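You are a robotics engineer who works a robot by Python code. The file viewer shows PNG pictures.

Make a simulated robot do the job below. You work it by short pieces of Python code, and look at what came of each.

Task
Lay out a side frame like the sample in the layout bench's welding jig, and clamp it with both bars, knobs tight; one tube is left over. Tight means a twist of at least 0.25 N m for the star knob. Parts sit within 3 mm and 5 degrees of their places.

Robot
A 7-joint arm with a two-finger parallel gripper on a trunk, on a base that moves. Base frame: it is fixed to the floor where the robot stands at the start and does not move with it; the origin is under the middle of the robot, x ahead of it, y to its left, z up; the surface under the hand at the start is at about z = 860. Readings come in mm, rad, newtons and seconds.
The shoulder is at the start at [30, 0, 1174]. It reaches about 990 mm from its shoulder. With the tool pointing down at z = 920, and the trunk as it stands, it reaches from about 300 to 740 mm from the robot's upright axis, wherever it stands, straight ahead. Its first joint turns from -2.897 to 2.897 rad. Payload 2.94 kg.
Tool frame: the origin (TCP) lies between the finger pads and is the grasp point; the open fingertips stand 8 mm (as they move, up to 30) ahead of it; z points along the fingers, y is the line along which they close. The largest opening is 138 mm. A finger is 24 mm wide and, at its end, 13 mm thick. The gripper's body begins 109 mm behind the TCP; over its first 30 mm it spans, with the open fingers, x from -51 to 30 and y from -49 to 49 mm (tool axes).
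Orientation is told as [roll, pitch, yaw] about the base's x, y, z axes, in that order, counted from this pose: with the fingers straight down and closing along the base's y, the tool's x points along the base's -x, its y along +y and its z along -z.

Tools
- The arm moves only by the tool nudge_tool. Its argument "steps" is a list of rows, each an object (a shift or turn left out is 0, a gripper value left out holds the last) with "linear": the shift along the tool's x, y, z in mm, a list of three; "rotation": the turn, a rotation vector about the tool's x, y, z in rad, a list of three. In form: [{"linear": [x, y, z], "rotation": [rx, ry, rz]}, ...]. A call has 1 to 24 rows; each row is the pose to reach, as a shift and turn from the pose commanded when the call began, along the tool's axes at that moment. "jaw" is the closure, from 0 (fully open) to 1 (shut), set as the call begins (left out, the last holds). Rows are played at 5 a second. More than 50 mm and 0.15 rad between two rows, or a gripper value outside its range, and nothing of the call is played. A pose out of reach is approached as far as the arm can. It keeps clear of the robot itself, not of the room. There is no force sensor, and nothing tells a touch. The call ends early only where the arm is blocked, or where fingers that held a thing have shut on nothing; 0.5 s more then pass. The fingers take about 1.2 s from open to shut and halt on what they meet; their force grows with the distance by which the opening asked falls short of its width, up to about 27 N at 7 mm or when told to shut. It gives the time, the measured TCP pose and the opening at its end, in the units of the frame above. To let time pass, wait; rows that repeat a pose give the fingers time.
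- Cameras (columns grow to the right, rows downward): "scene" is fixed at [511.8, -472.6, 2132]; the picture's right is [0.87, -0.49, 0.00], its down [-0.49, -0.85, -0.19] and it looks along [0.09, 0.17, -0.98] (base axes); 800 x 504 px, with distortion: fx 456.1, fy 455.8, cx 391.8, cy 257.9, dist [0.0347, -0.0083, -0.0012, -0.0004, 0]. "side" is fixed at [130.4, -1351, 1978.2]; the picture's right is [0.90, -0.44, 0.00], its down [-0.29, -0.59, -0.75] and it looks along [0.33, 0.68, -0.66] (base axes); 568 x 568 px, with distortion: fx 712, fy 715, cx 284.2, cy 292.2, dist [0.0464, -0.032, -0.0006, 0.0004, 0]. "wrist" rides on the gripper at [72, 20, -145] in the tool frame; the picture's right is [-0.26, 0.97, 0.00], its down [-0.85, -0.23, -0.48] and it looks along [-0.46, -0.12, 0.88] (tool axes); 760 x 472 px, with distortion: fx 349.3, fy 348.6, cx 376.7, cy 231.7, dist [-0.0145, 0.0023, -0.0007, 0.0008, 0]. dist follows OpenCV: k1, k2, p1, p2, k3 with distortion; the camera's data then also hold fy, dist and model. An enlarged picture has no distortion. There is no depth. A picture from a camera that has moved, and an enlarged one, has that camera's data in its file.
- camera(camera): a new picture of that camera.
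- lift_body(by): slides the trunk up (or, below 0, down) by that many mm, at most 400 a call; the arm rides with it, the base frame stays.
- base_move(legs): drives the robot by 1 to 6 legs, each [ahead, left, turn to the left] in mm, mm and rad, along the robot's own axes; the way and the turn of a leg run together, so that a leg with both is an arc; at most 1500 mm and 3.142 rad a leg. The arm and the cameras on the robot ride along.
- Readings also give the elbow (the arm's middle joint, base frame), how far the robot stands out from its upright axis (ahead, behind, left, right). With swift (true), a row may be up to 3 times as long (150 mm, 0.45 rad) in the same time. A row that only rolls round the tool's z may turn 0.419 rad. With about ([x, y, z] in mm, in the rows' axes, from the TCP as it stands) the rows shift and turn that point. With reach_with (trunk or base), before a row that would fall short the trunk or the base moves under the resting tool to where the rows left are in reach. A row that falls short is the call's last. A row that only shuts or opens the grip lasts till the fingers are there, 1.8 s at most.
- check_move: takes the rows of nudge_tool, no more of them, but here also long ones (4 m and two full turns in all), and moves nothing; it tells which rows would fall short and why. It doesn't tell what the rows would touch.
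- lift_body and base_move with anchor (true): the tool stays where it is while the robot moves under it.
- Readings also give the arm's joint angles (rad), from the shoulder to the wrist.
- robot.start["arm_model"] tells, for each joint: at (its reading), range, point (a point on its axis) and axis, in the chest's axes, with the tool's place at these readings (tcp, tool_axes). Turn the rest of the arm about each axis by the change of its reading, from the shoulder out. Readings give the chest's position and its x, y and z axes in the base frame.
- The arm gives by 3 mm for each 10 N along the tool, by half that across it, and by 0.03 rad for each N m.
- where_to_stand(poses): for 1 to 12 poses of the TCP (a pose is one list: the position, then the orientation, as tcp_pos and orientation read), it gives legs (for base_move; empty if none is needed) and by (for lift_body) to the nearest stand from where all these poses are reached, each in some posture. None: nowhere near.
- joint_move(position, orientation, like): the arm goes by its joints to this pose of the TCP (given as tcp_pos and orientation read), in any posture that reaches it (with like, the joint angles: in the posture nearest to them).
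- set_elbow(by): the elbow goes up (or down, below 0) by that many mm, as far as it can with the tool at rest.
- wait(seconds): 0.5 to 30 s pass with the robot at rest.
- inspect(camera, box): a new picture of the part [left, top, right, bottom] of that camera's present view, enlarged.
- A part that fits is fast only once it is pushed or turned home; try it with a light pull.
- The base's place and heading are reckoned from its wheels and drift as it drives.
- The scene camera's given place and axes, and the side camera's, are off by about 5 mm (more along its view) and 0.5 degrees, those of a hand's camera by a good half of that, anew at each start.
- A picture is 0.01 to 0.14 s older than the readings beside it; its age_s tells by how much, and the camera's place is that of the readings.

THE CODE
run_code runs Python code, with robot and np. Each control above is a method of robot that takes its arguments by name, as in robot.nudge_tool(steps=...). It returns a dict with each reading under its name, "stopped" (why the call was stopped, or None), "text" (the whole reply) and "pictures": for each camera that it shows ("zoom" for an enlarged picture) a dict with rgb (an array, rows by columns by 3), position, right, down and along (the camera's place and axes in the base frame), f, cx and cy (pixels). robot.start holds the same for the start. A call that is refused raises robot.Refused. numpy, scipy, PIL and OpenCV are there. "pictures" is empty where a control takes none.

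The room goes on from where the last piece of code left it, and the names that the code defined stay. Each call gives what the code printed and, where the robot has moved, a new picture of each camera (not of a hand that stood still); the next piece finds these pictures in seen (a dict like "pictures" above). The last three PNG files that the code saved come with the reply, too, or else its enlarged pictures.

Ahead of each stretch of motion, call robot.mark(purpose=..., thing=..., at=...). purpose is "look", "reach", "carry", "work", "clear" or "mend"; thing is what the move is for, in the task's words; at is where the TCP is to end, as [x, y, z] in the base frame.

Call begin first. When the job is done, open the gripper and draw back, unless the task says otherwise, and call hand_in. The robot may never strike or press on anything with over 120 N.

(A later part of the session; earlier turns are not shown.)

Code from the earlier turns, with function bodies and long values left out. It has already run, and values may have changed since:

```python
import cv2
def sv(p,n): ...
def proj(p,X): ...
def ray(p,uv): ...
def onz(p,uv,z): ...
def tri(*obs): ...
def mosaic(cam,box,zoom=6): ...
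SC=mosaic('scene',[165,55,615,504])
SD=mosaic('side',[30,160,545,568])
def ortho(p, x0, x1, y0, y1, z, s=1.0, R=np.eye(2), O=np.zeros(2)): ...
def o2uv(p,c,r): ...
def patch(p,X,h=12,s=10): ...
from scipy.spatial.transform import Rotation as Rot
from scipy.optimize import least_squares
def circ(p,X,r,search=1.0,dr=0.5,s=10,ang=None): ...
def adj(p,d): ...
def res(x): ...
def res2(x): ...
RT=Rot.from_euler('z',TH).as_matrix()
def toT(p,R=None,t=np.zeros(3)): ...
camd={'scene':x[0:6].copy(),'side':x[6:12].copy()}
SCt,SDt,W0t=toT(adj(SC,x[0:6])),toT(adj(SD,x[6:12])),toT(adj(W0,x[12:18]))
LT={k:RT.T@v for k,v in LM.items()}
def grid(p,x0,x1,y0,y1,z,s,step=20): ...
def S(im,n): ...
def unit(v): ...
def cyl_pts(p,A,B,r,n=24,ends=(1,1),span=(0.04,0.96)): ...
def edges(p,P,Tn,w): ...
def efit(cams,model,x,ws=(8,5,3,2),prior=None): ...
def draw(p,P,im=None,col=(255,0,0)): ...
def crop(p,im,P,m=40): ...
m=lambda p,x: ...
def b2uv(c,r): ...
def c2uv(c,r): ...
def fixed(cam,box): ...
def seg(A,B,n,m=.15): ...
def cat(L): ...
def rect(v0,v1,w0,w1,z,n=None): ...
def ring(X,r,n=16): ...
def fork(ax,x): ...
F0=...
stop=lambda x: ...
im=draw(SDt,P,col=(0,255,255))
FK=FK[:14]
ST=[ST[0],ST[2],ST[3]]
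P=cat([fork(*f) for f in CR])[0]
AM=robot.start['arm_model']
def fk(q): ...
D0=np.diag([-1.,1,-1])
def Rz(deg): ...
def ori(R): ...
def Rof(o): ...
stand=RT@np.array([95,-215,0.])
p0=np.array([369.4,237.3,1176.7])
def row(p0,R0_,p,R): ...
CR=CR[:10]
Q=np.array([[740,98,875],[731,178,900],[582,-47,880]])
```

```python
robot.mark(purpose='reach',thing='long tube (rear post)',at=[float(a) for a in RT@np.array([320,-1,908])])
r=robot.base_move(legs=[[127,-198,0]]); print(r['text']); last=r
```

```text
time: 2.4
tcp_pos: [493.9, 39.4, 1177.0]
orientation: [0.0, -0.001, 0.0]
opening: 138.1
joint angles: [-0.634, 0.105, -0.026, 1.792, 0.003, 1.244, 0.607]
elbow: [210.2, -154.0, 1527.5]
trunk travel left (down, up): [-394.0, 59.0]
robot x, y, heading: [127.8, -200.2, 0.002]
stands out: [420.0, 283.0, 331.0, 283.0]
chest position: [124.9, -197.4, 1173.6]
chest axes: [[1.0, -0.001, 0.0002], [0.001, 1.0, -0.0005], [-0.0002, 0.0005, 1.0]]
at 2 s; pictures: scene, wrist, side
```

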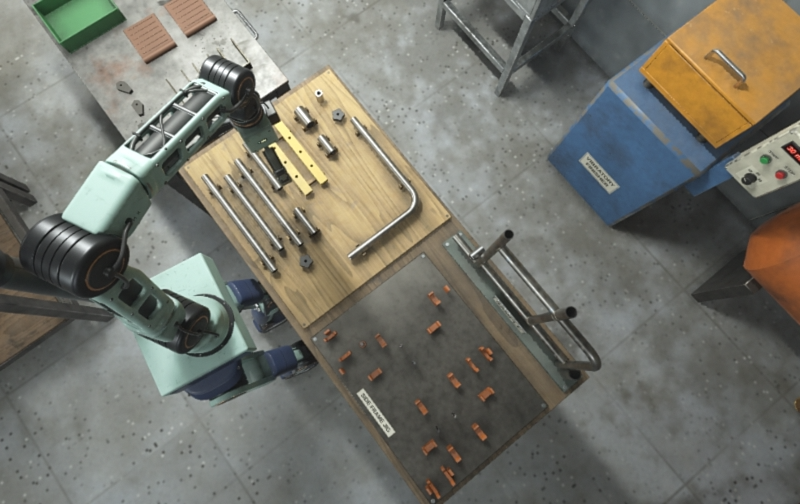

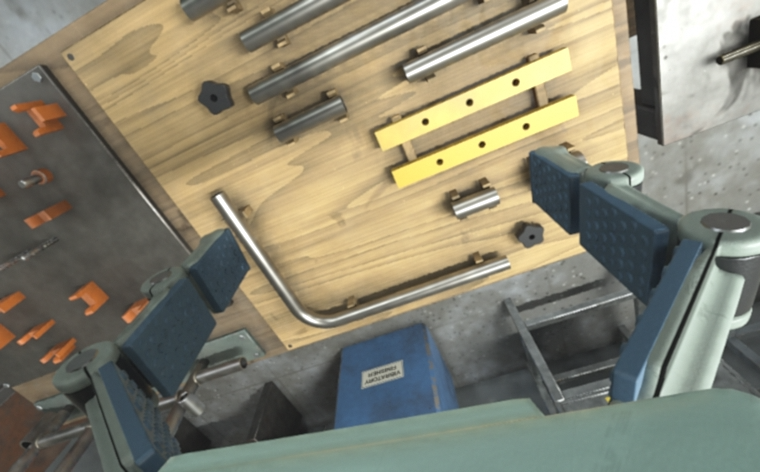

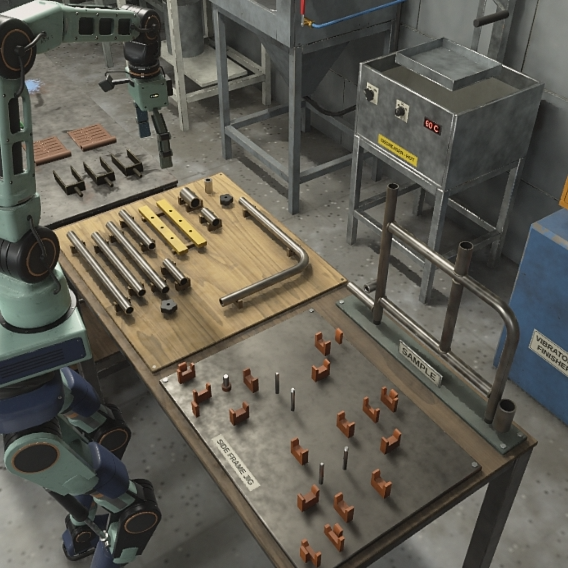

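```python
ZB=888.3; ZJ=896.3
EW=np.array([0,1.,0]);EV=np.array([1.,0,0]);EZ=np.array([0,0,1.])
TUBE={'post':(348,11),'spare':(269,11),'rail':(314,11),'brace':(174,11),'lever':(88,11),'caster':(58,17),'socket':(58,12.5)}
# part poses in T: origin + rotation (own axis = local w)
PART={k:(np.array(p,float),np.eye(3)) for k,p in {'post':(320.2,-1.3,ZB),'spare':(370.2,-1.3,ZB),'rail':(420.2,-1.3,ZB),'brace':(470.2,98.7,ZB),'lever':(470.2,-111.3,ZB),'caster':(655.2,148.7,ZB),'socket':(655.2,38.7,ZB),'L':(765.2,-271.4,ZB),'bar1':(528.25,68.67,887.27),'bar2':(582.3,68.67,887.27),'k1':LT['k1'],'k2':LT['k2'],'boss':(730.9,178.0,903.3)}.items()}
def part_pts(p,k,pose):
    o,R=pose; T=lambda *a:o+R@np.array(a,float)
    tr=lambda PT:(o+PT[0]@R.T,PT[1]@R.T)
    if k in TUBE:
        l,r=TUBE[k]; return cyl_pts(p,T(0,l/2,0),T(0,-l/2,0),r,n=max(12,int(l/10)))
    if k=='L':
        a=cyl_pts(p,T(0,328,0),T(0,55,0),11,ends=(1,0)); b=cyl_pts(p,T(-260,0,0),T(-55,0,0),11,ends=(1,0)); return cat([a,b])
    if k[:3]=='bar': return tr(cat([rect(-12.6,12.6,-116.1,116.1,0,(6,20))]+[ring((0,w,0),4.3) for w in (-55,0,55)]))
    if k=='boss': return tr(ring((0,0,0),10.8,24))
    return tr(ring((0,0,0),4.2))
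STATIC=cat([fork(*f) for f in FK+CR]+[stop(s) for s in ST]+[ring(LT[k],r,12) for k,r in (('sNL',4),('sNR',4),('sFL',4),('sFR',4),('pin',4.4),('gA',2.4),('gB',2.4),('stA',2.7),('stB',2.7))]+[rect(299.2,321.1,-716.6,-576.6,866.3,(6,20))])
def occl(p,P,parts):
    """True where a point is hidden by a tube or bar"""
    c=p['position']; hid=np.zeros(len(P),bool); caps=[]
    for k,(o,R) in parts.items():
        T=lambda *a:o+R@np.array(a,float)
        if k in TUBE: l,r=TUBE[k]; caps.append((T(0,l/2,0),T(0,-l/2,0),r))
        elif k=='L': caps+=[(T(0,328,0),T(0,20,0),11),(T(-260,0,0),T(-20,0,0),11)]
        elif k[:3]=='bar': caps+=[(T(s,116,-6),T(s,-116,-6),5.9) for s in (-7,0,7)]
        elif k=='boss': caps.append((T(0,0,-1),T(0,0,-40),11))
        else: caps.append((T(0,0,-1),T(0,0,-15),19))
    for A,B,r in caps:
        a=unit(B-A); L=np.linalg.norm(B-A)
        d=unit(c-P); 
        for t in np.concatenate([np.arange(2,40,2.),np.arange(40,200,4.)]):
            Q=P+t*d-A; s=Q@a; hid|=(s>0)&(s<L)&(np.linalg.norm(Q-s[:,None]*a,axis=1)<r-.3)
    return hid
def gmask(im,grow=7):
    h=cv2.cvtColor(cv2.GaussianBlur(im,(0,0),2),cv2.COLOR_RGB2HSV)
    m=((h[...,0]>90)&(h[...,0]<118)&(h[...,1]>75))|((h[...,0]>50)&(h[...,0]<=90)&(h[...,1]>22))
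    m=cv2.morphologyEx(m.astype(np.uint8),cv2.MORPH_OPEN,np.ones((7,7),np.uint8))
    return cv2.dilate(m,np.ones((2*grow+1,)*2,np.uint8))==0
def camR(p): 
    U,_,V=np.linalg.svd(np.stack([p['right'],p['down'],p['along']],1)); return U@V
def setcam(p,c,R):
    q=dict(p); q['position']=c; q['right'],q['down'],q['along']=R.T; return q
def inview(p,P):
    u=proj(p,P); H,W=p['rgb'].shape[:2]
    ok=((P-p['position'])@p['along']>30)&(u[:,0]>8)&(u[:,1]>8)&(u[:,0]<W-8)&(u[:,1]<H-8)
    ok[ok]&=p['mask'][u[ok,1].astype(int),u[ok,0].astype(int)]
    return ok
def grads(p,s):
    im=cv2.GaussianBlur(p['rgb'].astype(np.float32),(0,0),s)
    return cv2.Sobel(im,cv2.CV_32F,1,0)/8,cv2.Sobel(im,cv2.CV_32F,0,1)/8
def escore(p,g,P,Tn,D):
    u=proj(p,P); t=unit(proj(p,P+.05*Tn)-u)
    U=proj(p,P[None]+D[:,None]).astype(np.float32)
    a=cv2.remap(g[0],U[...,0],U[...,1],cv2.INTER_LINEAR); b=cv2.remap(g[1],U[...,0],U[...,1],cv2.INTER_LINEAR)
    n=np.linalg.norm(-a*t[None,:,1:2]+b*t[None,:,0:1],axis=-1); tt=np.linalg.norm(a*t[None,:,0:1]+b*t[None,:,1:2],axis=-1)
    return (np.sqrt(n)-.7*np.sqrt(tt)).mean(1)
def locate(p,skip=None,rng=4):
    parts={k:v for k,v in PART.items() if k!=skip}
    def mod(p): return cat([STATIC]+[part_pts(p,k,v) for k,v in parts.items()])
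    for rg,st,sg in ((rng,1,2.5),(1,.33,1.2)):
        P,Tn=mod(p); ok=inview(p,P); ok[ok]&=~occl(p,P[ok],PART); P,Tn=P[ok],Tn[ok]
        o=np.arange(-rg,rg+.01,st); D=np.stack(np.meshgrid(o,o,o),-1).reshape(-1,3)
        d=D[escore(p,grads(p,sg),P,Tn,D).argmax()]; p=setcam(p,p['position']-d,camR(p))
    for w in (6,4,3,2,2):
        P,Tn=mod(p); ok=inview(p,P); ok[ok]&=~occl(p,P[ok],PART); P,Tn=P[ok],Tn[ok]
        u,n,ok=edges(p,P,Tn,w)
        f=lambda x:np.concatenate([((proj(adj(p,x),P)-u)*n).sum(1)[ok],x[:3]/5,x[3:]/.02])
        so=least_squares(f,np.zeros(6),loss='cauchy',f_scale=max(.4,w/6),x_scale=[1,1,1,.004,.004,.004]); p=adj(p,so.x)
    p['fit']=(int(ok.sum()),round(float(np.median(abs(so.fun))),2),round(float((abs(so.fun)<.8).mean()),2)); p['P']=P[ok]
    return p
def rd(r): return np.array(r['tcp_pos'],float),Rof(r['orientation'])
# nominal mount
def _hr():
    Rs=[Rof(robot.start['orientation']).T@camR(robot.start['pictures']['wrist']),Rof(last['orientation']).T@camR(seen['wrist'])]
    return Rot.from_matrix(Rs).mean().as_matrix()
HR0=_hr(); Ht0=np.array([72,20,-145.]); HR,Ht=HR0.copy(),Ht0.copy()
GR,Gt=RT.T.copy(),np.zeros(3)
def wshot():
    p=mosaic('wrist',[0,0,760,472],zoom=2); p['mask']=gmask(p['rgb'])&(cv2.erode((p['rgb'].sum(2)>0).astype(np.uint8),np.ones((9,9),np.uint8))>0); return p
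def guess(p,r):
    t,R=rd(r); return setcam(p,GR@(t+R@Ht)+Gt,GR@R@HR)
w1=wshot(); g=guess(w1,last); w1=locate(g,rng=8)
print(w1['fit'],w1['position']-g['position'],Rot.from_matrix(camR(w1)@camR(g).T).as_rotvec())
g=guess(W0t,robot.start);print(W0t['position']-g['position'],Rot.from_matrix(camR(W0t)@camR(g).T).as_rotvec())
im=draw(w1,w1['P']); im[~w1['mask']]//=2; S(im,'p1.png')
```

```text
(1104, 0.25, 0.93) [ 4.4698 -5.3646 -2.939 ] [0.0051 0.0041 0.0006]
[ 1.9372 -0.8295 -3.5805] [0.0021 0.0025 0.001 ]
at 2 s; pictures: p1.png
```

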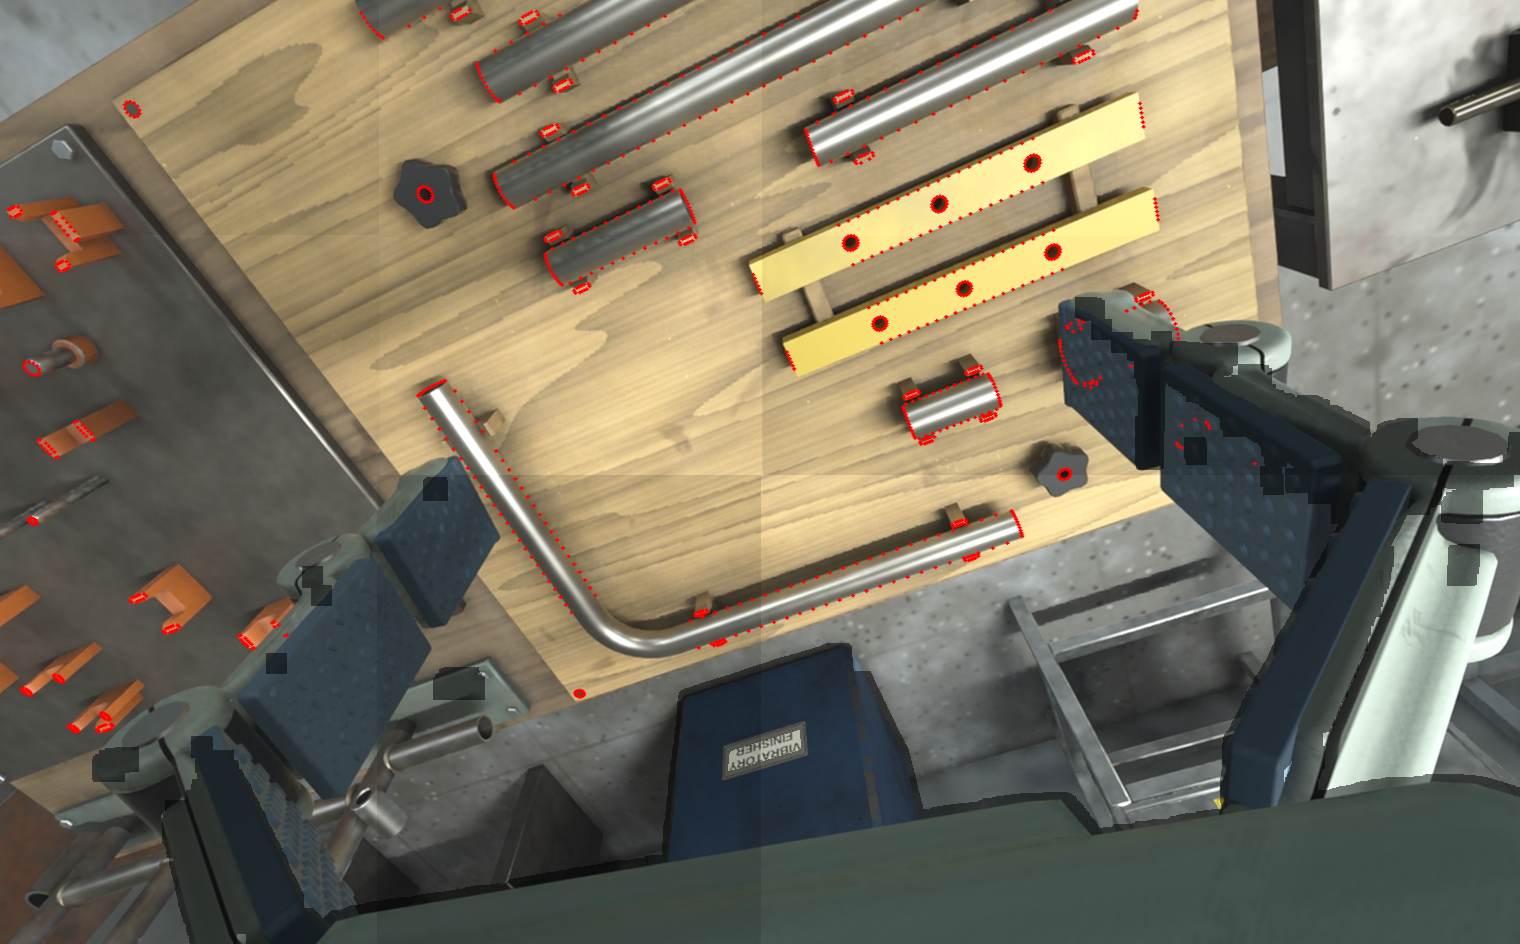

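```python
def gmask(im,grow=7):
    h=cv2.cvtColor(cv2.GaussianBlur(im,(0,0),2),cv2.COLOR_RGB2HSV)
    m=((h[...,0]>88)&(h[...,0]<120)&(h[...,1]>42))|((h[...,0]>40)&(h[...,0]<=88)&(h[...,1]>15))
    m=cv2.morphologyEx(m.astype(np.uint8),cv2.MORPH_OPEN,np.ones((7,7),np.uint8))
    return cv2.dilate(m,np.ones((2*grow+1,)*2,np.uint8))==0
cmd=(np.array([494.1,39.6,1176.8]),D0.copy())
DATA=[]
def add(p):
    DATA.append(dict(rd=rd(last),cmd=(cmd[0].copy(),cmd[1].copy()),cam=(p['position'].copy(),camR(p)),q=np.array(last['joint angles']),chest=last['chest position']))
def calib(verbose=True,src='rd'):
    global GR,Gt,HR,Ht
    def un(x): return Rot.from_rotvec(x[3:6]).as_matrix()@RT.T,x[:3],Rot.from_rotvec(x[9:12]).as_matrix()@HR0,Ht0+x[6:9]
    def f(x):
        gR,gt,hR,ht=un(x); r=[]
        for d in DATA:
            t,R=d[src]; c,C=d['cam']
            r+=list((c-(gR@(t+R@ht)+gt))/.5)+list(Rot.from_matrix(C@(gR@R@hR).T).as_rotvec()/.0012)
        return np.array(r+list(x[:3]/[10,10,4])+list(x[3:6]/[.002,.002,.01])+list(x[6:9]/2)+list(x[9:12]/.004))
    so=least_squares(f,np.zeros(12),x_scale='jac',loss='soft_l1',f_scale=2); GR,Gt,HR,Ht=un(so.x)
    if verbose:
        print('G',so.x[:6],'H',so.x[6:])
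        print((so.fun[:-12].reshape(-1,6)*[.5,.5,.5,1.2,1.2,1.2])[-verbose if verbose>1 else 0:].round(1))
add(w1); calib()
def cmdT(): return GR@cmd[0]+Gt,GR@cmd[1]
def toR(p,R): return GR.T@(np.asarray(p,float)-Gt),GR.T@R
def toolT(p):
    R=camR(p)@HR.T; return p['position']-R@Ht,R
def Y(deg): return Rz(deg)@D0
def show(pose): return f'{pose[0].round(1)} deg {np.degrees(ori(pose[1])).round(2)}'
def play(poses,jaw=None,check=True):
    """poses in T"""
    global cmd,last
    for i in range(0,len(poses),24):
        ps=[toR(*q) for q in poses[i:i+24]]
        rows=[row(*cmd,*q) for q in ps]
        if check:
            t=robot.check_move(steps=rows)['text']
            if 'every row is in reach' not in t: raise RuntimeError(t)
        kw={} if jaw is None or i else dict(jaw=float(jaw))
        last=robot.nudge_tool(steps=rows,**kw); cmd=ps[-1]
        t,R=rd(last)
        print('t',last['time'],'rows',len(rows),'T',show((GR@t+Gt,GR@R)),'err',(GR@(t-cmd[0])).round(1),(GR@Rot.from_matrix(R@cmd[1].T).as_rotvec()*1000).round(0),'open',last['opening'],'q',last['joint angles'],'chest',last['chest position'][2])
        if last['stopped']: print(last['text']); raise RuntimeError(last['stopped'])
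def sstep(s): s=np.clip(s,0,1); return s*s*(3-2*s)
def curve(pts,R1,start=None,rad=50,rot=(0,1),vmax=45,wmax=.135,acc=.34,dec=.25,turn=None):
    """rounded polyline from the commanded pose; gives rows"""
    p0,R0_=cmdT() if start is None else start
    W=[p0]+[np.array(q,float) for q in pts]; C=[W[0]]
    for i in range(1,len(W)-1):
        a,b=W[i-1]-W[i],W[i+1]-W[i]; la,lb=np.linalg.norm(a),np.linalg.norm(b)
        ra=rad[i-1] if isinstance(rad,(list,tuple)) else (rad,rad)
        A=W[i]+a/la*min(ra[0],la*(1 if i==1 else .5)); B=W[i]+b/lb*min(ra[1],lb*(1 if i==len(W)-2 else .5))
        C+=[(1-t)**2*A+2*t*(1-t)*W[i]+t*t*B for t in np.linspace(0,1,30)]
    C=np.array(C+[W[-1]]); L=np.concatenate([[0],np.cumsum(np.linalg.norm(np.diff(C,axis=0),axis=1)+1e-9)])
    s=np.linspace(0,1,600); P=np.stack([np.interp(s*L[-1],L,C[:,i]) for i in range(3)],1)
    rv=Rot.from_matrix(R1@R0_.T).as_rotvec()
    if turn is not None: rv=Rot.from_matrix(Rz(-turn)@R1@R0_.T).as_rotvec()
    tot=np.linalg.norm(rv)+abs(np.radians(turn or 0))
    u=np.clip((s-rot[0])/(rot[1]-rot[0]),0,1); a=.5*u+.5*sstep(u)
    M=np.concatenate([[0],np.cumsum(np.maximum(L[-1]/599/vmax,np.diff(a)*tot/wmax))])
    for n in range(1,200):
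        k=np.arange(n); v=np.minimum(1,np.minimum((k+1)*acc,(n-k)*dec))
        if v.sum()>=M[-1]: break
    si=np.interp(np.cumsum(v)/v.sum()*M[-1],M,s)
    return [(np.array([np.interp(t,s,P[:,i]) for i in range(3)]),Rz((turn or 0)*np.interp(t,s,a))@Rot.from_rotvec(rv*np.interp(t,s,a)).as_matrix()@R0_) for t in si]
def mark(purpose,thing,p): robot.mark(purpose=purpose,thing=thing,at=[round(float(a),1) for a in toR(p,np.eye(3))[0]])
def look(skip=None,use=True,rng=4,v=3):
    global W
    g=guess(wshot(),last); W=locate(g,skip,rng); print('fit',W['fit'],'shift',(W['position']-g['position']).round(1))
    if use and W['fit'][2]>.6: add(W); calib(v)
    print('tool by camera',show(toolT(W)),'| cmd',show(cmdT()))
    S(draw(W,W['P']),'w.png'); return W
mark('reach','long tube (rear post)',[320.2,-1.3,908])
play(curve([[320.2,-1.3,1030],[320.2,-1.3,960]],Y(90),rad=70,rot=(0,.9)),jaw=.72)
look();
```

```text
G [ 2.971  -3.8685 -1.9784  0.0011  0.001   0.0002] H [-0.1386 -0.1337  0.4835 -0.0032  0.0033 -0.0003]
[[ 0.  -0.  -0.   0.3  0.2  0. ]]
t 6.1 rows 16 T [319.   -2.9 960. ] deg [ 0.06  0.22 89.94] err [-1.2 -1.6 -0. ] [-4.  1. -1.] open 38.2 q [-0.819, 0.169, 0.202, 2.47, -0.075, 0.511, -0.634] chest 1173.9
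fit (664, 0.25, 0.95) shift [-2.7  9.2 -0.5]
G [-1.0911 -0.6684 -2.4542  0.0008  0.0001 -0.0001] H [-5.7888 -2.5419  0.5804 -0.0033  0.0044 -0.0015]
[[ 0.  -0.2  0.2  0.3  0.1 -0.8]
 [-0.   0.2 -0.2 -0.2  0.   1. ]]
tool by camera [314.    0.5 959.6] deg [ 0.01  0.25 89.97] | cmd [315.3   2.  959.8] deg [-0.05  0.01 89.98]
at 6 s; pictures: scene, wrist, side, w.png
```

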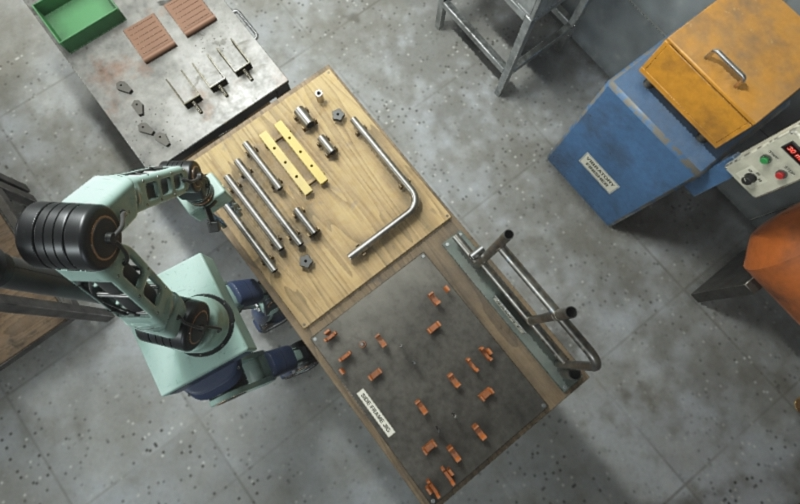

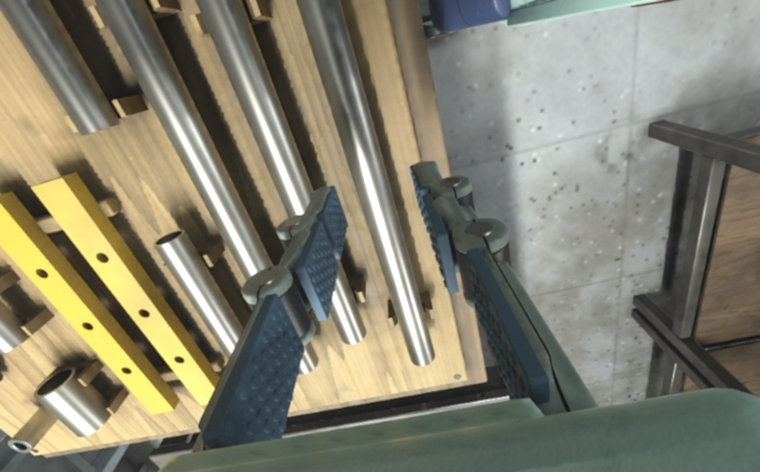

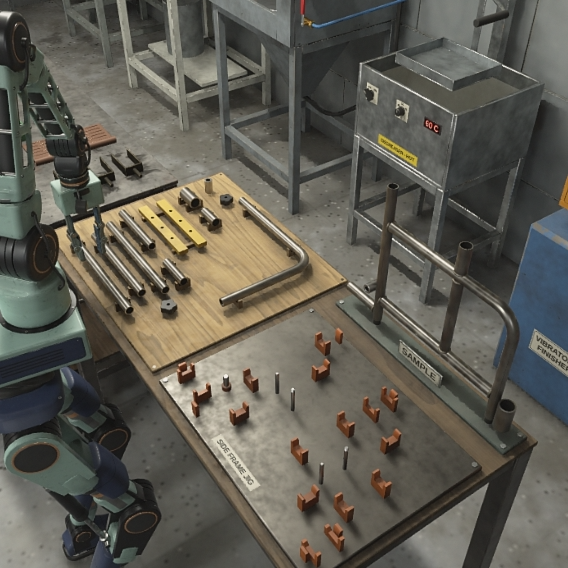

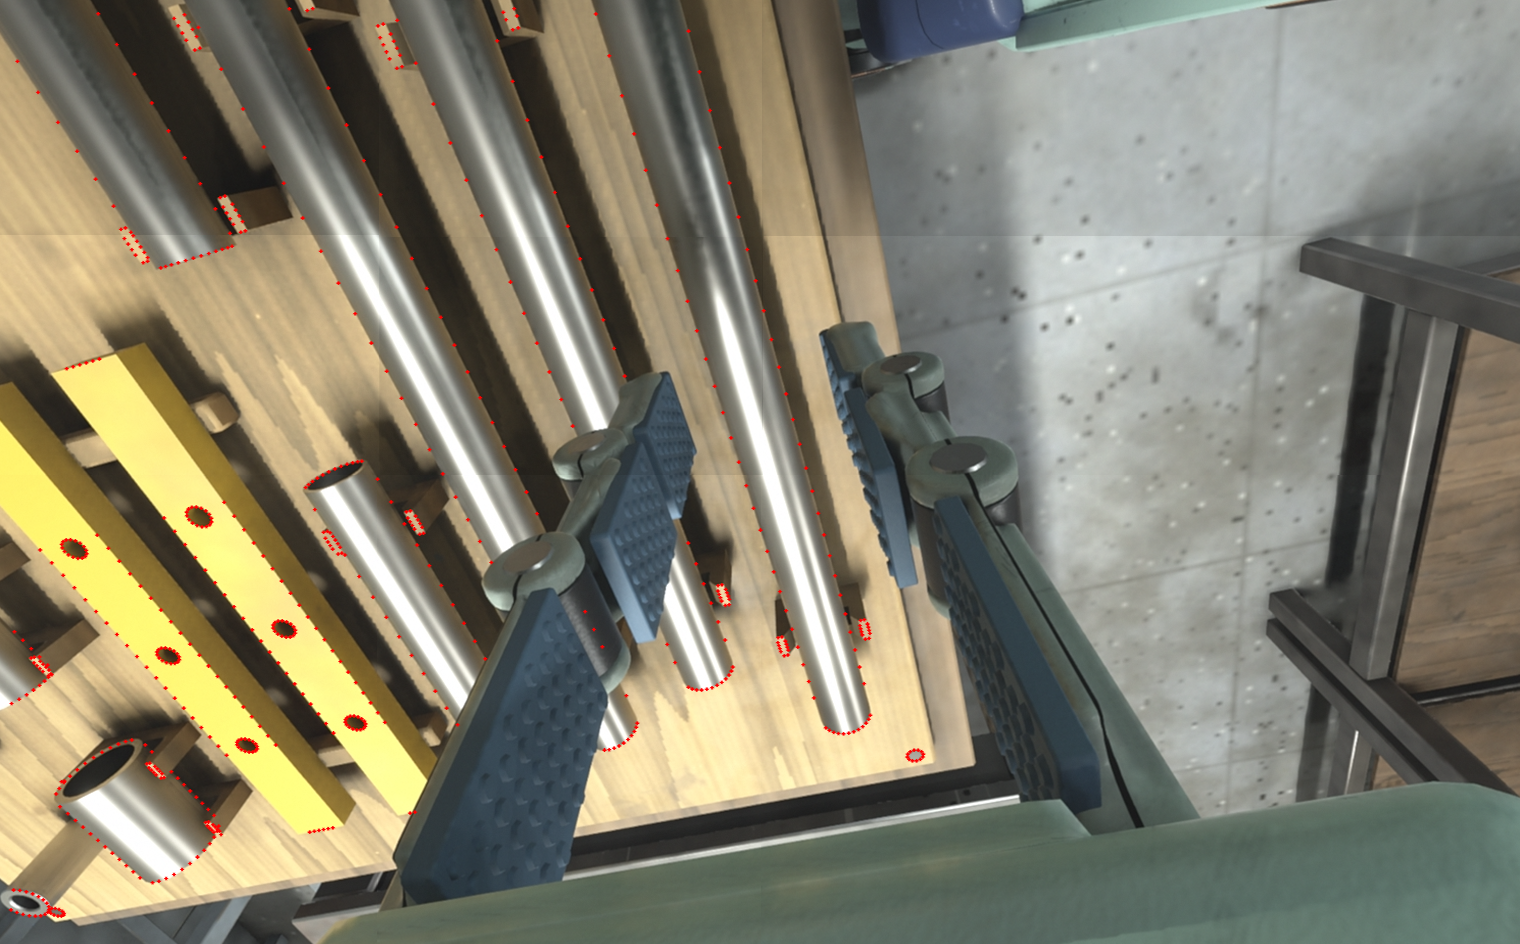

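```python
CAM0={c:toT(adj(robot.start['pictures'][c],camd[c])) for c in ('scene','side')}
def zoomat(cam,X,z=6):
    u=proj(CAM0[cam],X); H,Wd=CAM0[cam]['rgb'].shape[:2]; w,h=Wd/z/2,H/z/2
    u=np.clip(u,[w,h],[Wd-w,H-h])
    return fixed(cam,[u[0]-w,u[1]-h,u[0]+w,u[1]+h])
def fing(pose,op,tip=29):
    L=[]
    for s in (1,-1):
        L+=[seg((-12,s*op/2,tip),(12,s*op/2,tip),7,0),seg((12,s*op/2,tip),(12,s*op/2,tip-30),7,0),seg((-12,s*op/2,tip),(-12,s*op/2,tip-30),7,0)]
    return pose[0]+cat(L)[0]@pose[1].T
tp=toolT(W); F=fing(tp,38.2)
a=zoomat('side',tp[0]+[0,0,20]); b=zoomat('scene',tp[0]+[0,0,20])
up=lambda im,s=2:cv2.resize(im,None,fx=s,fy=s,interpolation=cv2.INTER_CUBIC)
S(up(draw(a,F)),'p1.png');S(up(draw(b,F)),'p2.png');S(up(draw(W,F)[280:700,440:1060]),'p3.png')
```

```text
at 6 s; pictures: p1.png, p2.png, p3.png
```

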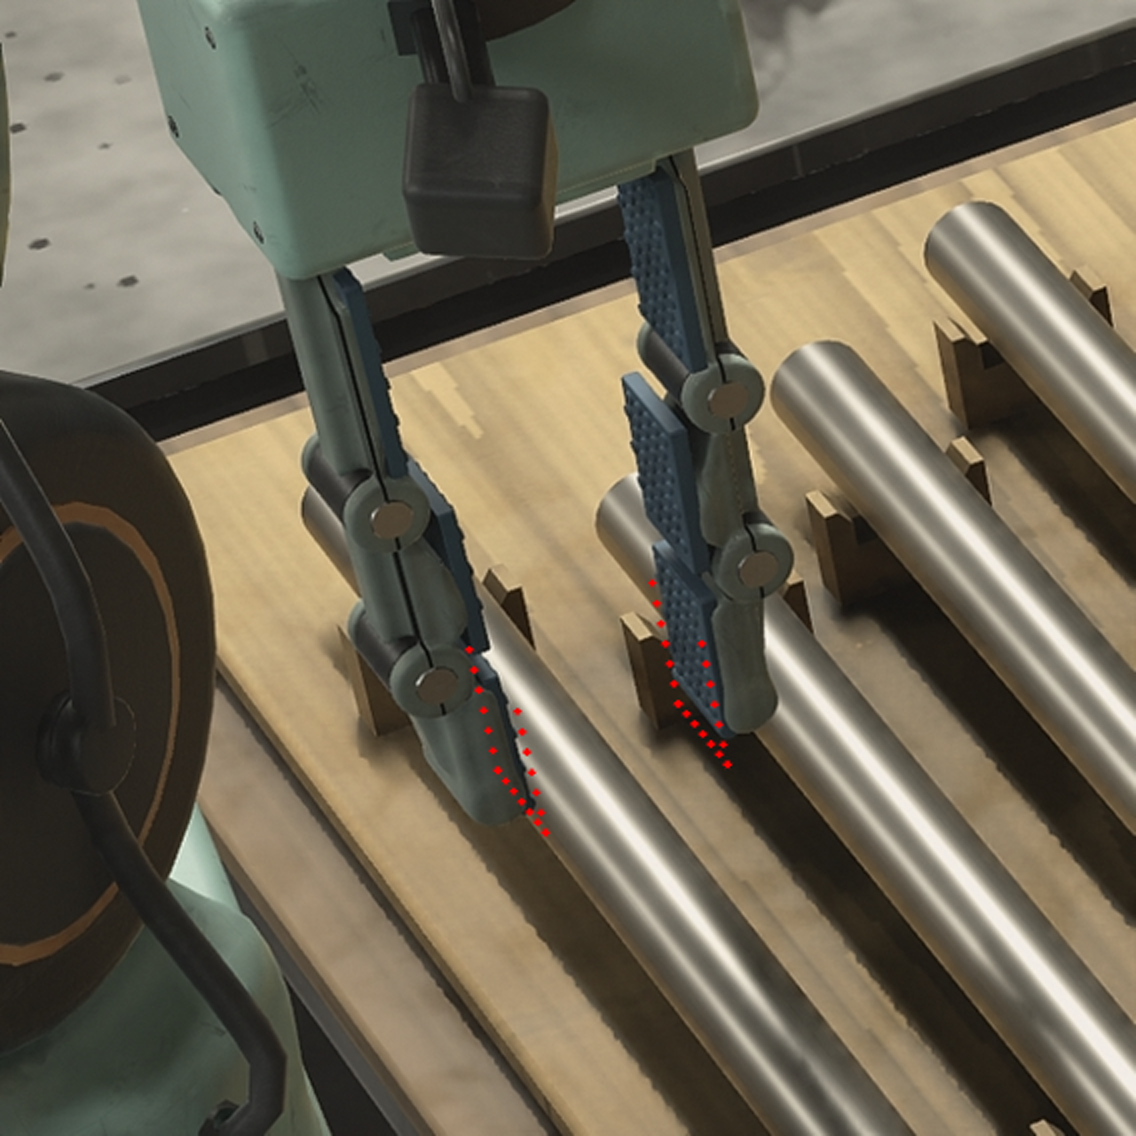

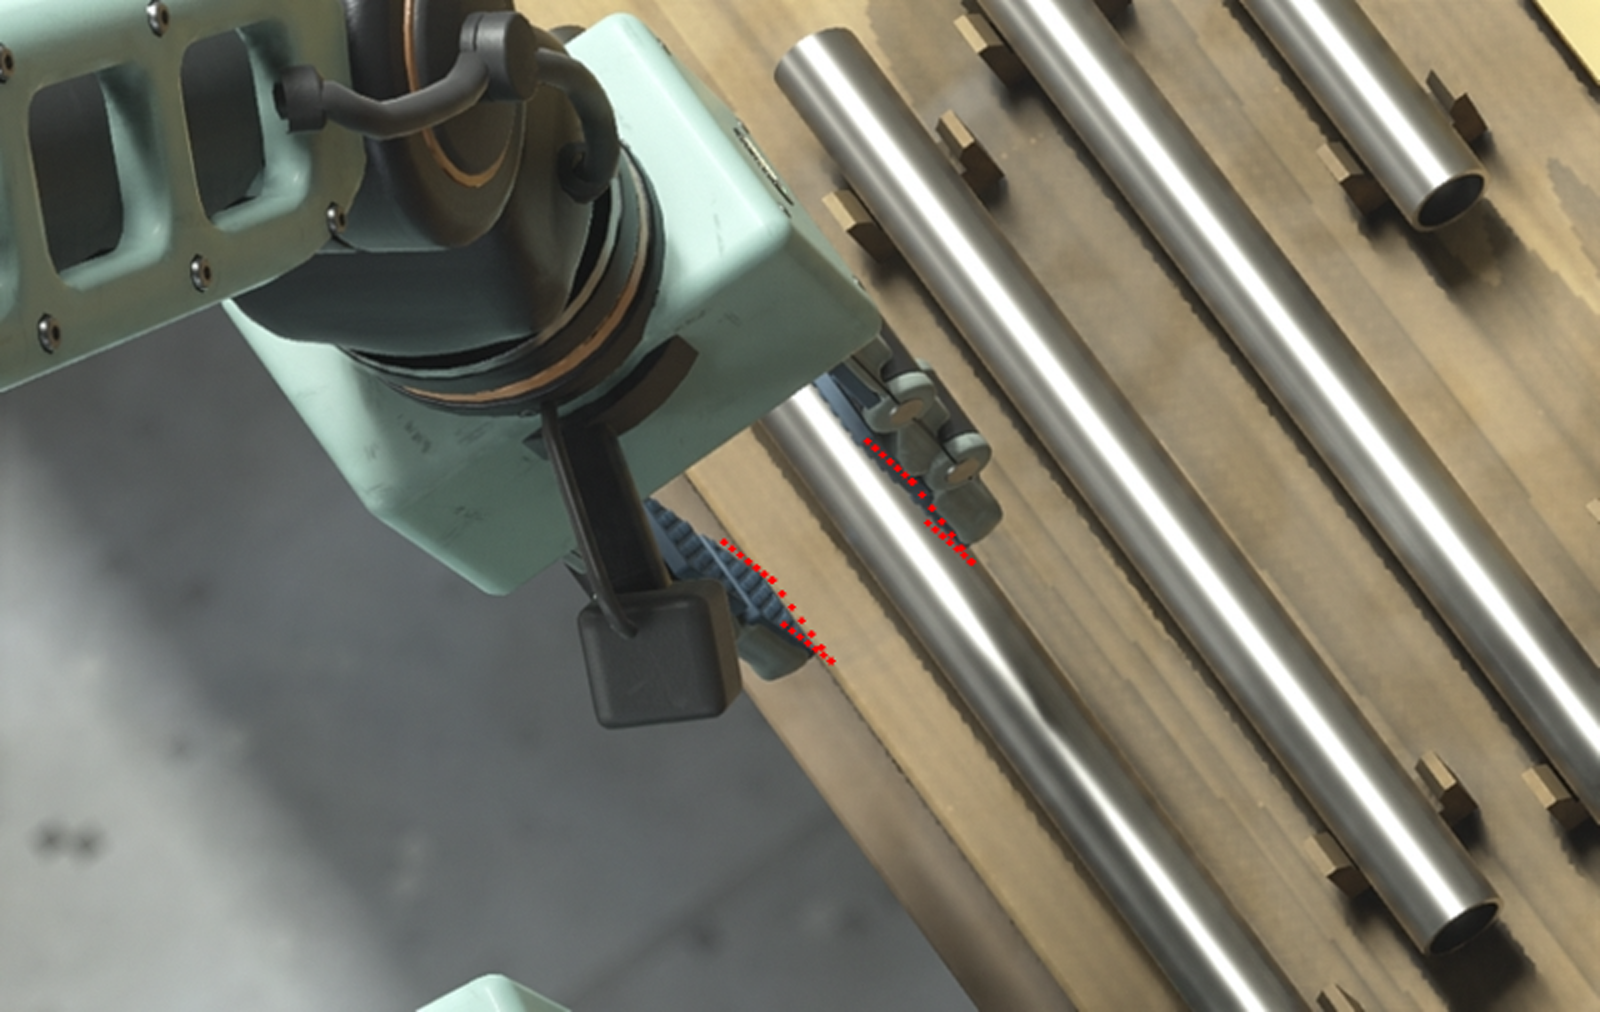

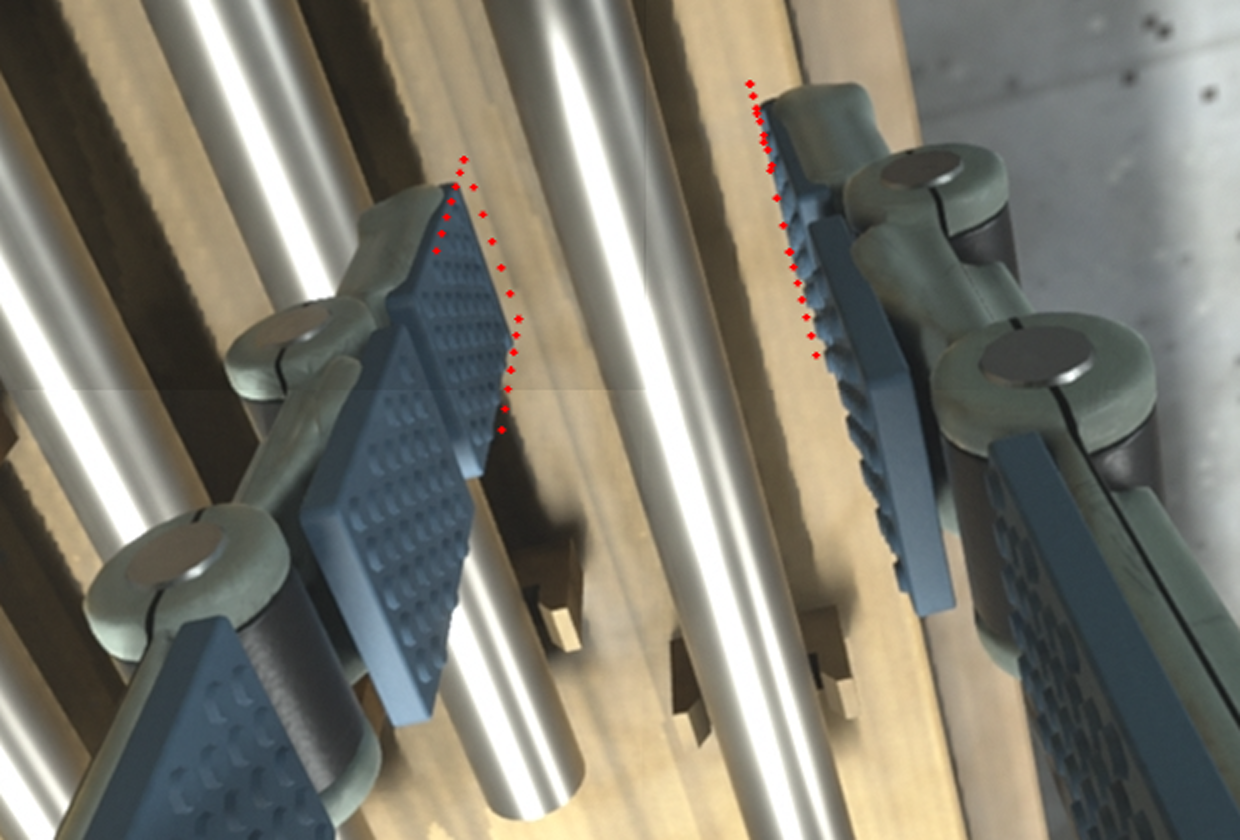

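```python
h=lambda u:(np.array(u)+.5)/2-.5
Xs=[]
for s_,w_ in (((437,685),(921,167)),((757,568),(295,326)),((391,521),(1035,354)),((728,399),(174,552)),((726,738),(458,184)),((675,680),(513,339)),((533,806),(762,102)),((703,605),(400,310))):
    X,e=tri((a,h(s_)),(W,h(w_)+[440,280])); Xs.append(tp[1].T@(X-tp[0])); print(Xs[-1].round(1),e)
```

```text
[ 12.8  33.2 -13.9] [0. 0.]
[ 12.6 -32.8 -13.8] [0. 0.]
[ 12.   34.2 -52.9] [0.1 0.1]
[ 13.1 -33.8 -54.1] [0. 0.]
[ 10.6 -20.1  24. ] [0.3 0.3]
[-12.3 -19.6  23.6] [0. 0.]
[11.4 20.  22.4] [0. 0.]
[  8.7 -22.8  -7.1] [0.8 0.8]
at 6 s; pictures: none, as the robot has not moved
```

```python
play(curve([[320.4,-1.3,935],[320.4,-1.3,ZB+12]],Y(90),rad=20,vmax=30))
look();
```

```text
t 7.4 rows 5 T [320.5  -1.2 901.5] deg [ 0.01  0.12 89.8 ] err [0.1 0.1 1.2] [-2.  0. -4.] open 38.2 q [-0.853, 0.363, 0.141, 2.48, -0.175, 0.309, -0.564] chest 1173.9
fit (459, 0.25, 0.96) shift [ 1.  -1.1  0.1]
G [-0.4352 -1.3952 -2.5033  0.0005 -0.0001  0.0004] H [-5.3835 -2.5656  0.5771 -0.0037  0.0046 -0.0017]
[[ 0.  -0.2  0.1  0.3  0.1 -1.5]
 [-0.5  0.7 -0.2  0.3 -0.1  0.3]
 [ 0.5 -0.5  0.1 -0.6  0.1  1.3]]
tool by camera [321.4  -2.  901.5] deg [ 0.01  0.18 89.9 ] | cmd [320.9  -1.5 900.3] deg [-0.01  0.02 90.03]
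at 7 s; pictures: scene, wrist, side, w.png
```

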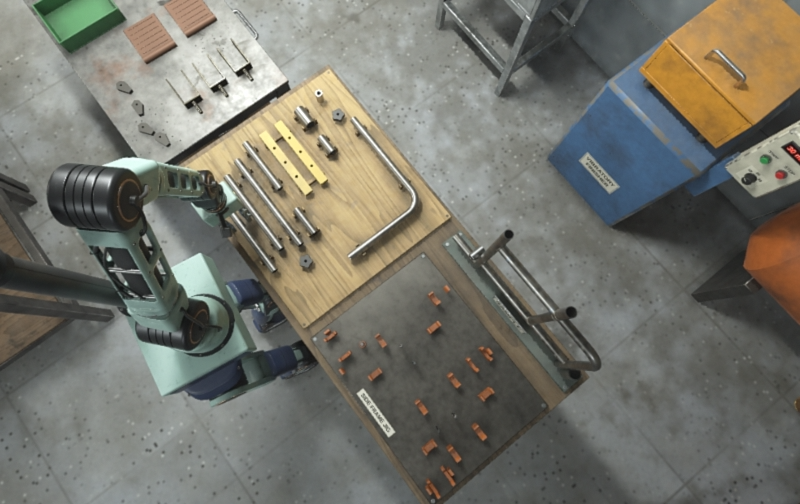

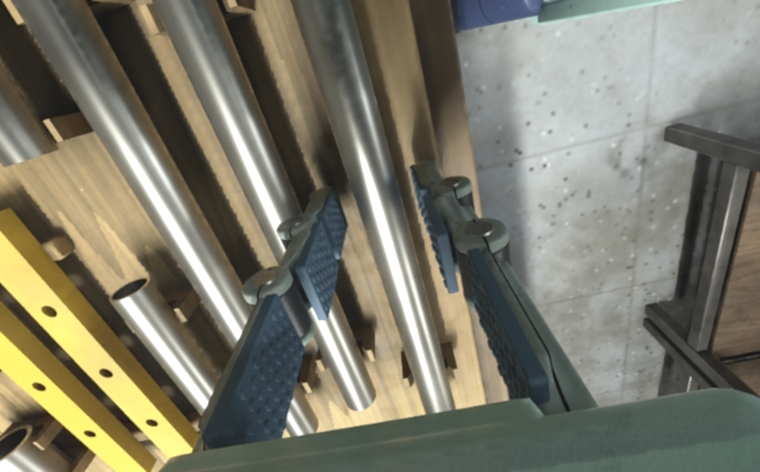

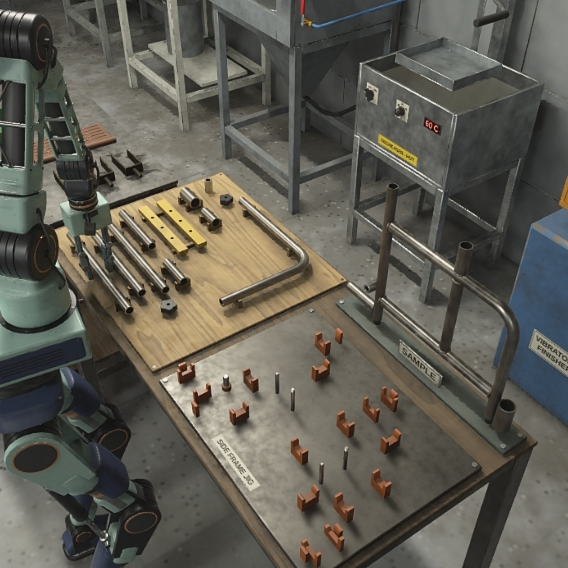

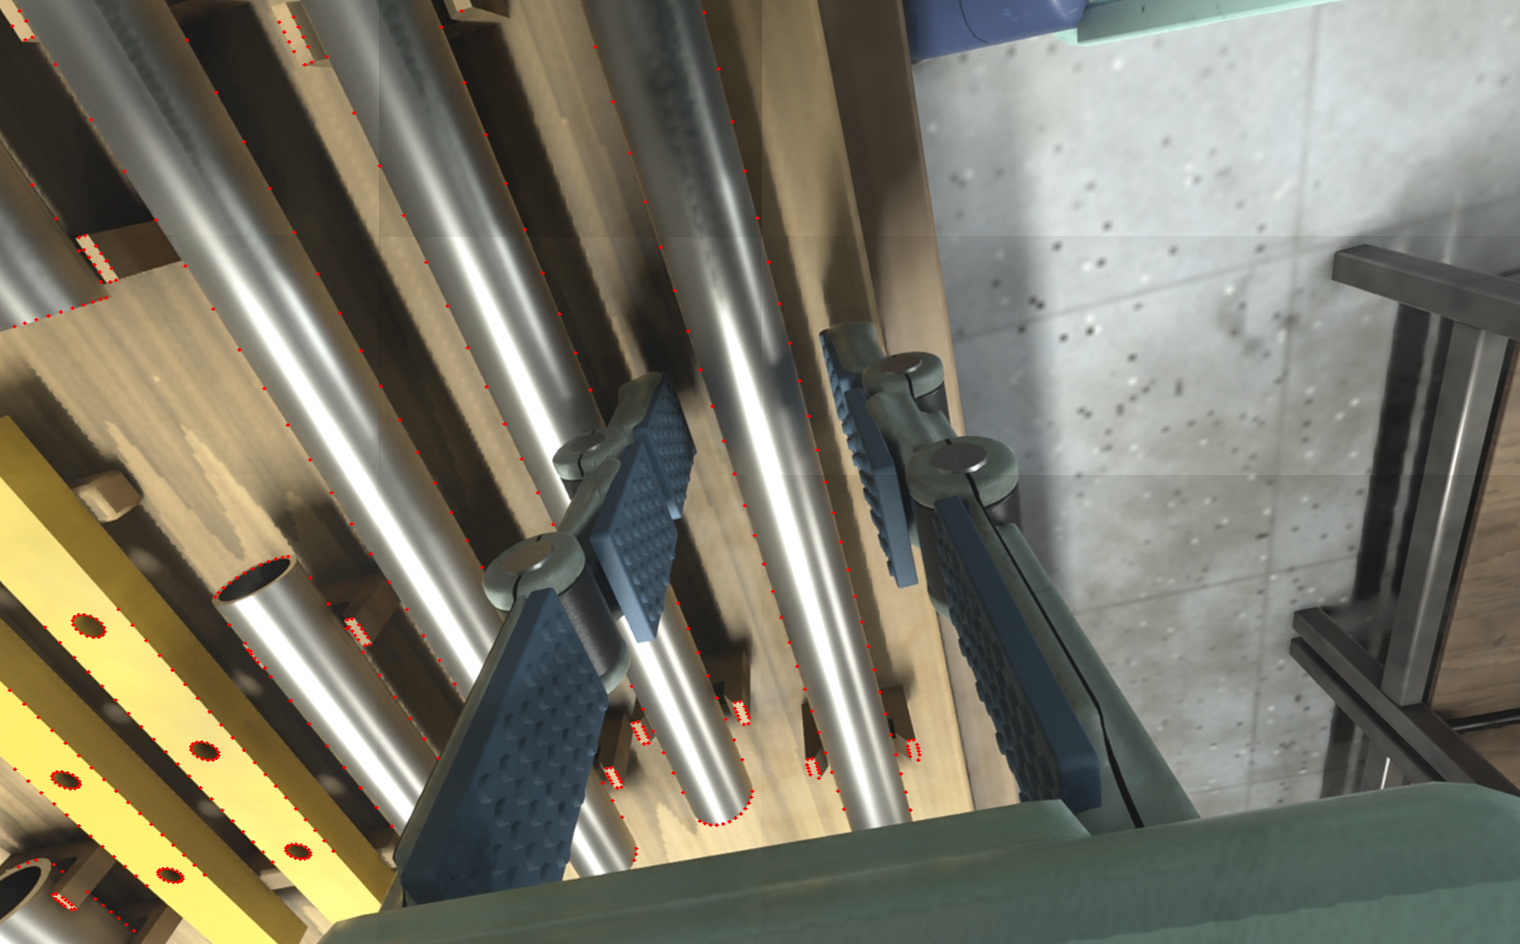

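```python
def grip(j): play([cmdT()],jaw=j,check=False)
def rel(a,b): return a[1].T@(b[0]-a[0]),a[1].T@b[1]
def mul(a,b): return a[0]+a[1]@b[0],a[1]@b[1]
def inv(a): return -a[1].T@a[0],a[1].T
def cpose(p): return p['position'],camR(p)
grip(1)
look('post')
HELD=rel(cpose(W),PART['post'])   # part in the camera's frame
print('in tool',mul((Ht,HR),HELD)[0])
mark('carry','long tube (rear post)',[485.2,-506.5,ZJ+13])
play(curve([[321,-1.5,975],[440,-190,975],[485.2,-506.5,975],[485.2,-506.5,ZJ+13+30]],Y(0),rad=[(45,50),(150,150),(60,30)],rot=(.12,.92)))
look('post')
def pshow(pose): return f'{pose[0].round(1)} deg {Rot.from_matrix(pose[1]).as_euler("xyz",degrees=True).round(2)}'
print(pshow(mul(cpose(W),HELD)))
```

```text
t 8.2 rows 1 T [320.5  -1.7 901.4] deg [-0.    0.14 89.94] err [-0.4 -0.2  1.1] [-2.  0. -2.] open 21.7 q [-0.853, 0.363, 0.141, 2.482, -0.175, 0.309, -0.564] chest 1173.9
fit (389, 0.24, 0.96) shift [ 0.6 -0.6 -0.8]
G [-0.1804 -1.3111 -2.6631  0.0006 -0.0001  0.0004] H [-5.1522 -2.5554  0.6091 -0.0036  0.0045 -0.0017]
[[-0.7  1.  -0.   0.2 -0.   0.3]
 [ 0.3 -0.2  0.3 -0.8  0.2  1.2]
 [ 0.3 -0.3 -0.6  0.4 -0.1  0.1]]
tool by camera [321.   -2.  900.6] deg [-0.01  0.11 89.95] | cmd [321.1  -1.5 900.2] deg [-0.01  0.01 90.03]
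in tool [-0.6953  0.8434 12.3388]
t 12.2 rows 18 T [ 484.7 -507.   938.5] deg [-0.08 -0.12 -0.01] err [-0.5 -0.5 -0.8] [-1. -2. -0.] open 21.7 q [0.195, 0.574, -0.407, 1.927, 0.337, 0.705, -0.949] chest 1173.7
fit (214, 0.02, 0.99) shift [-0.8  0.2  1.4]
G [-0.0098 -1.4399 -2.5453 -0.0001 -0.0001 -0.0011] H [-5.018  -2.5303  0.5778 -0.0038  0.0041 -0.0032]
[[ 0.3 -0.2  0.1 -0.5  0.1  1.2]
 [ 0.3 -0.3 -0.9  0.7 -0.2  0.1]
 [-0.1  0.2  0.9 -0.   0.2  0.2]]
tool by camera [ 484.  -507.   939.9] deg [-0.12 -0.11 -0.09] | cmd [ 484.6 -506.7  939.8] deg [-0.04 -0.   -0.09]
[ 484.7 -506.1  927.6] deg [  0.25  -0.11 -89.95]
at 12 s; pictures: scene, wrist, side, w.png
```

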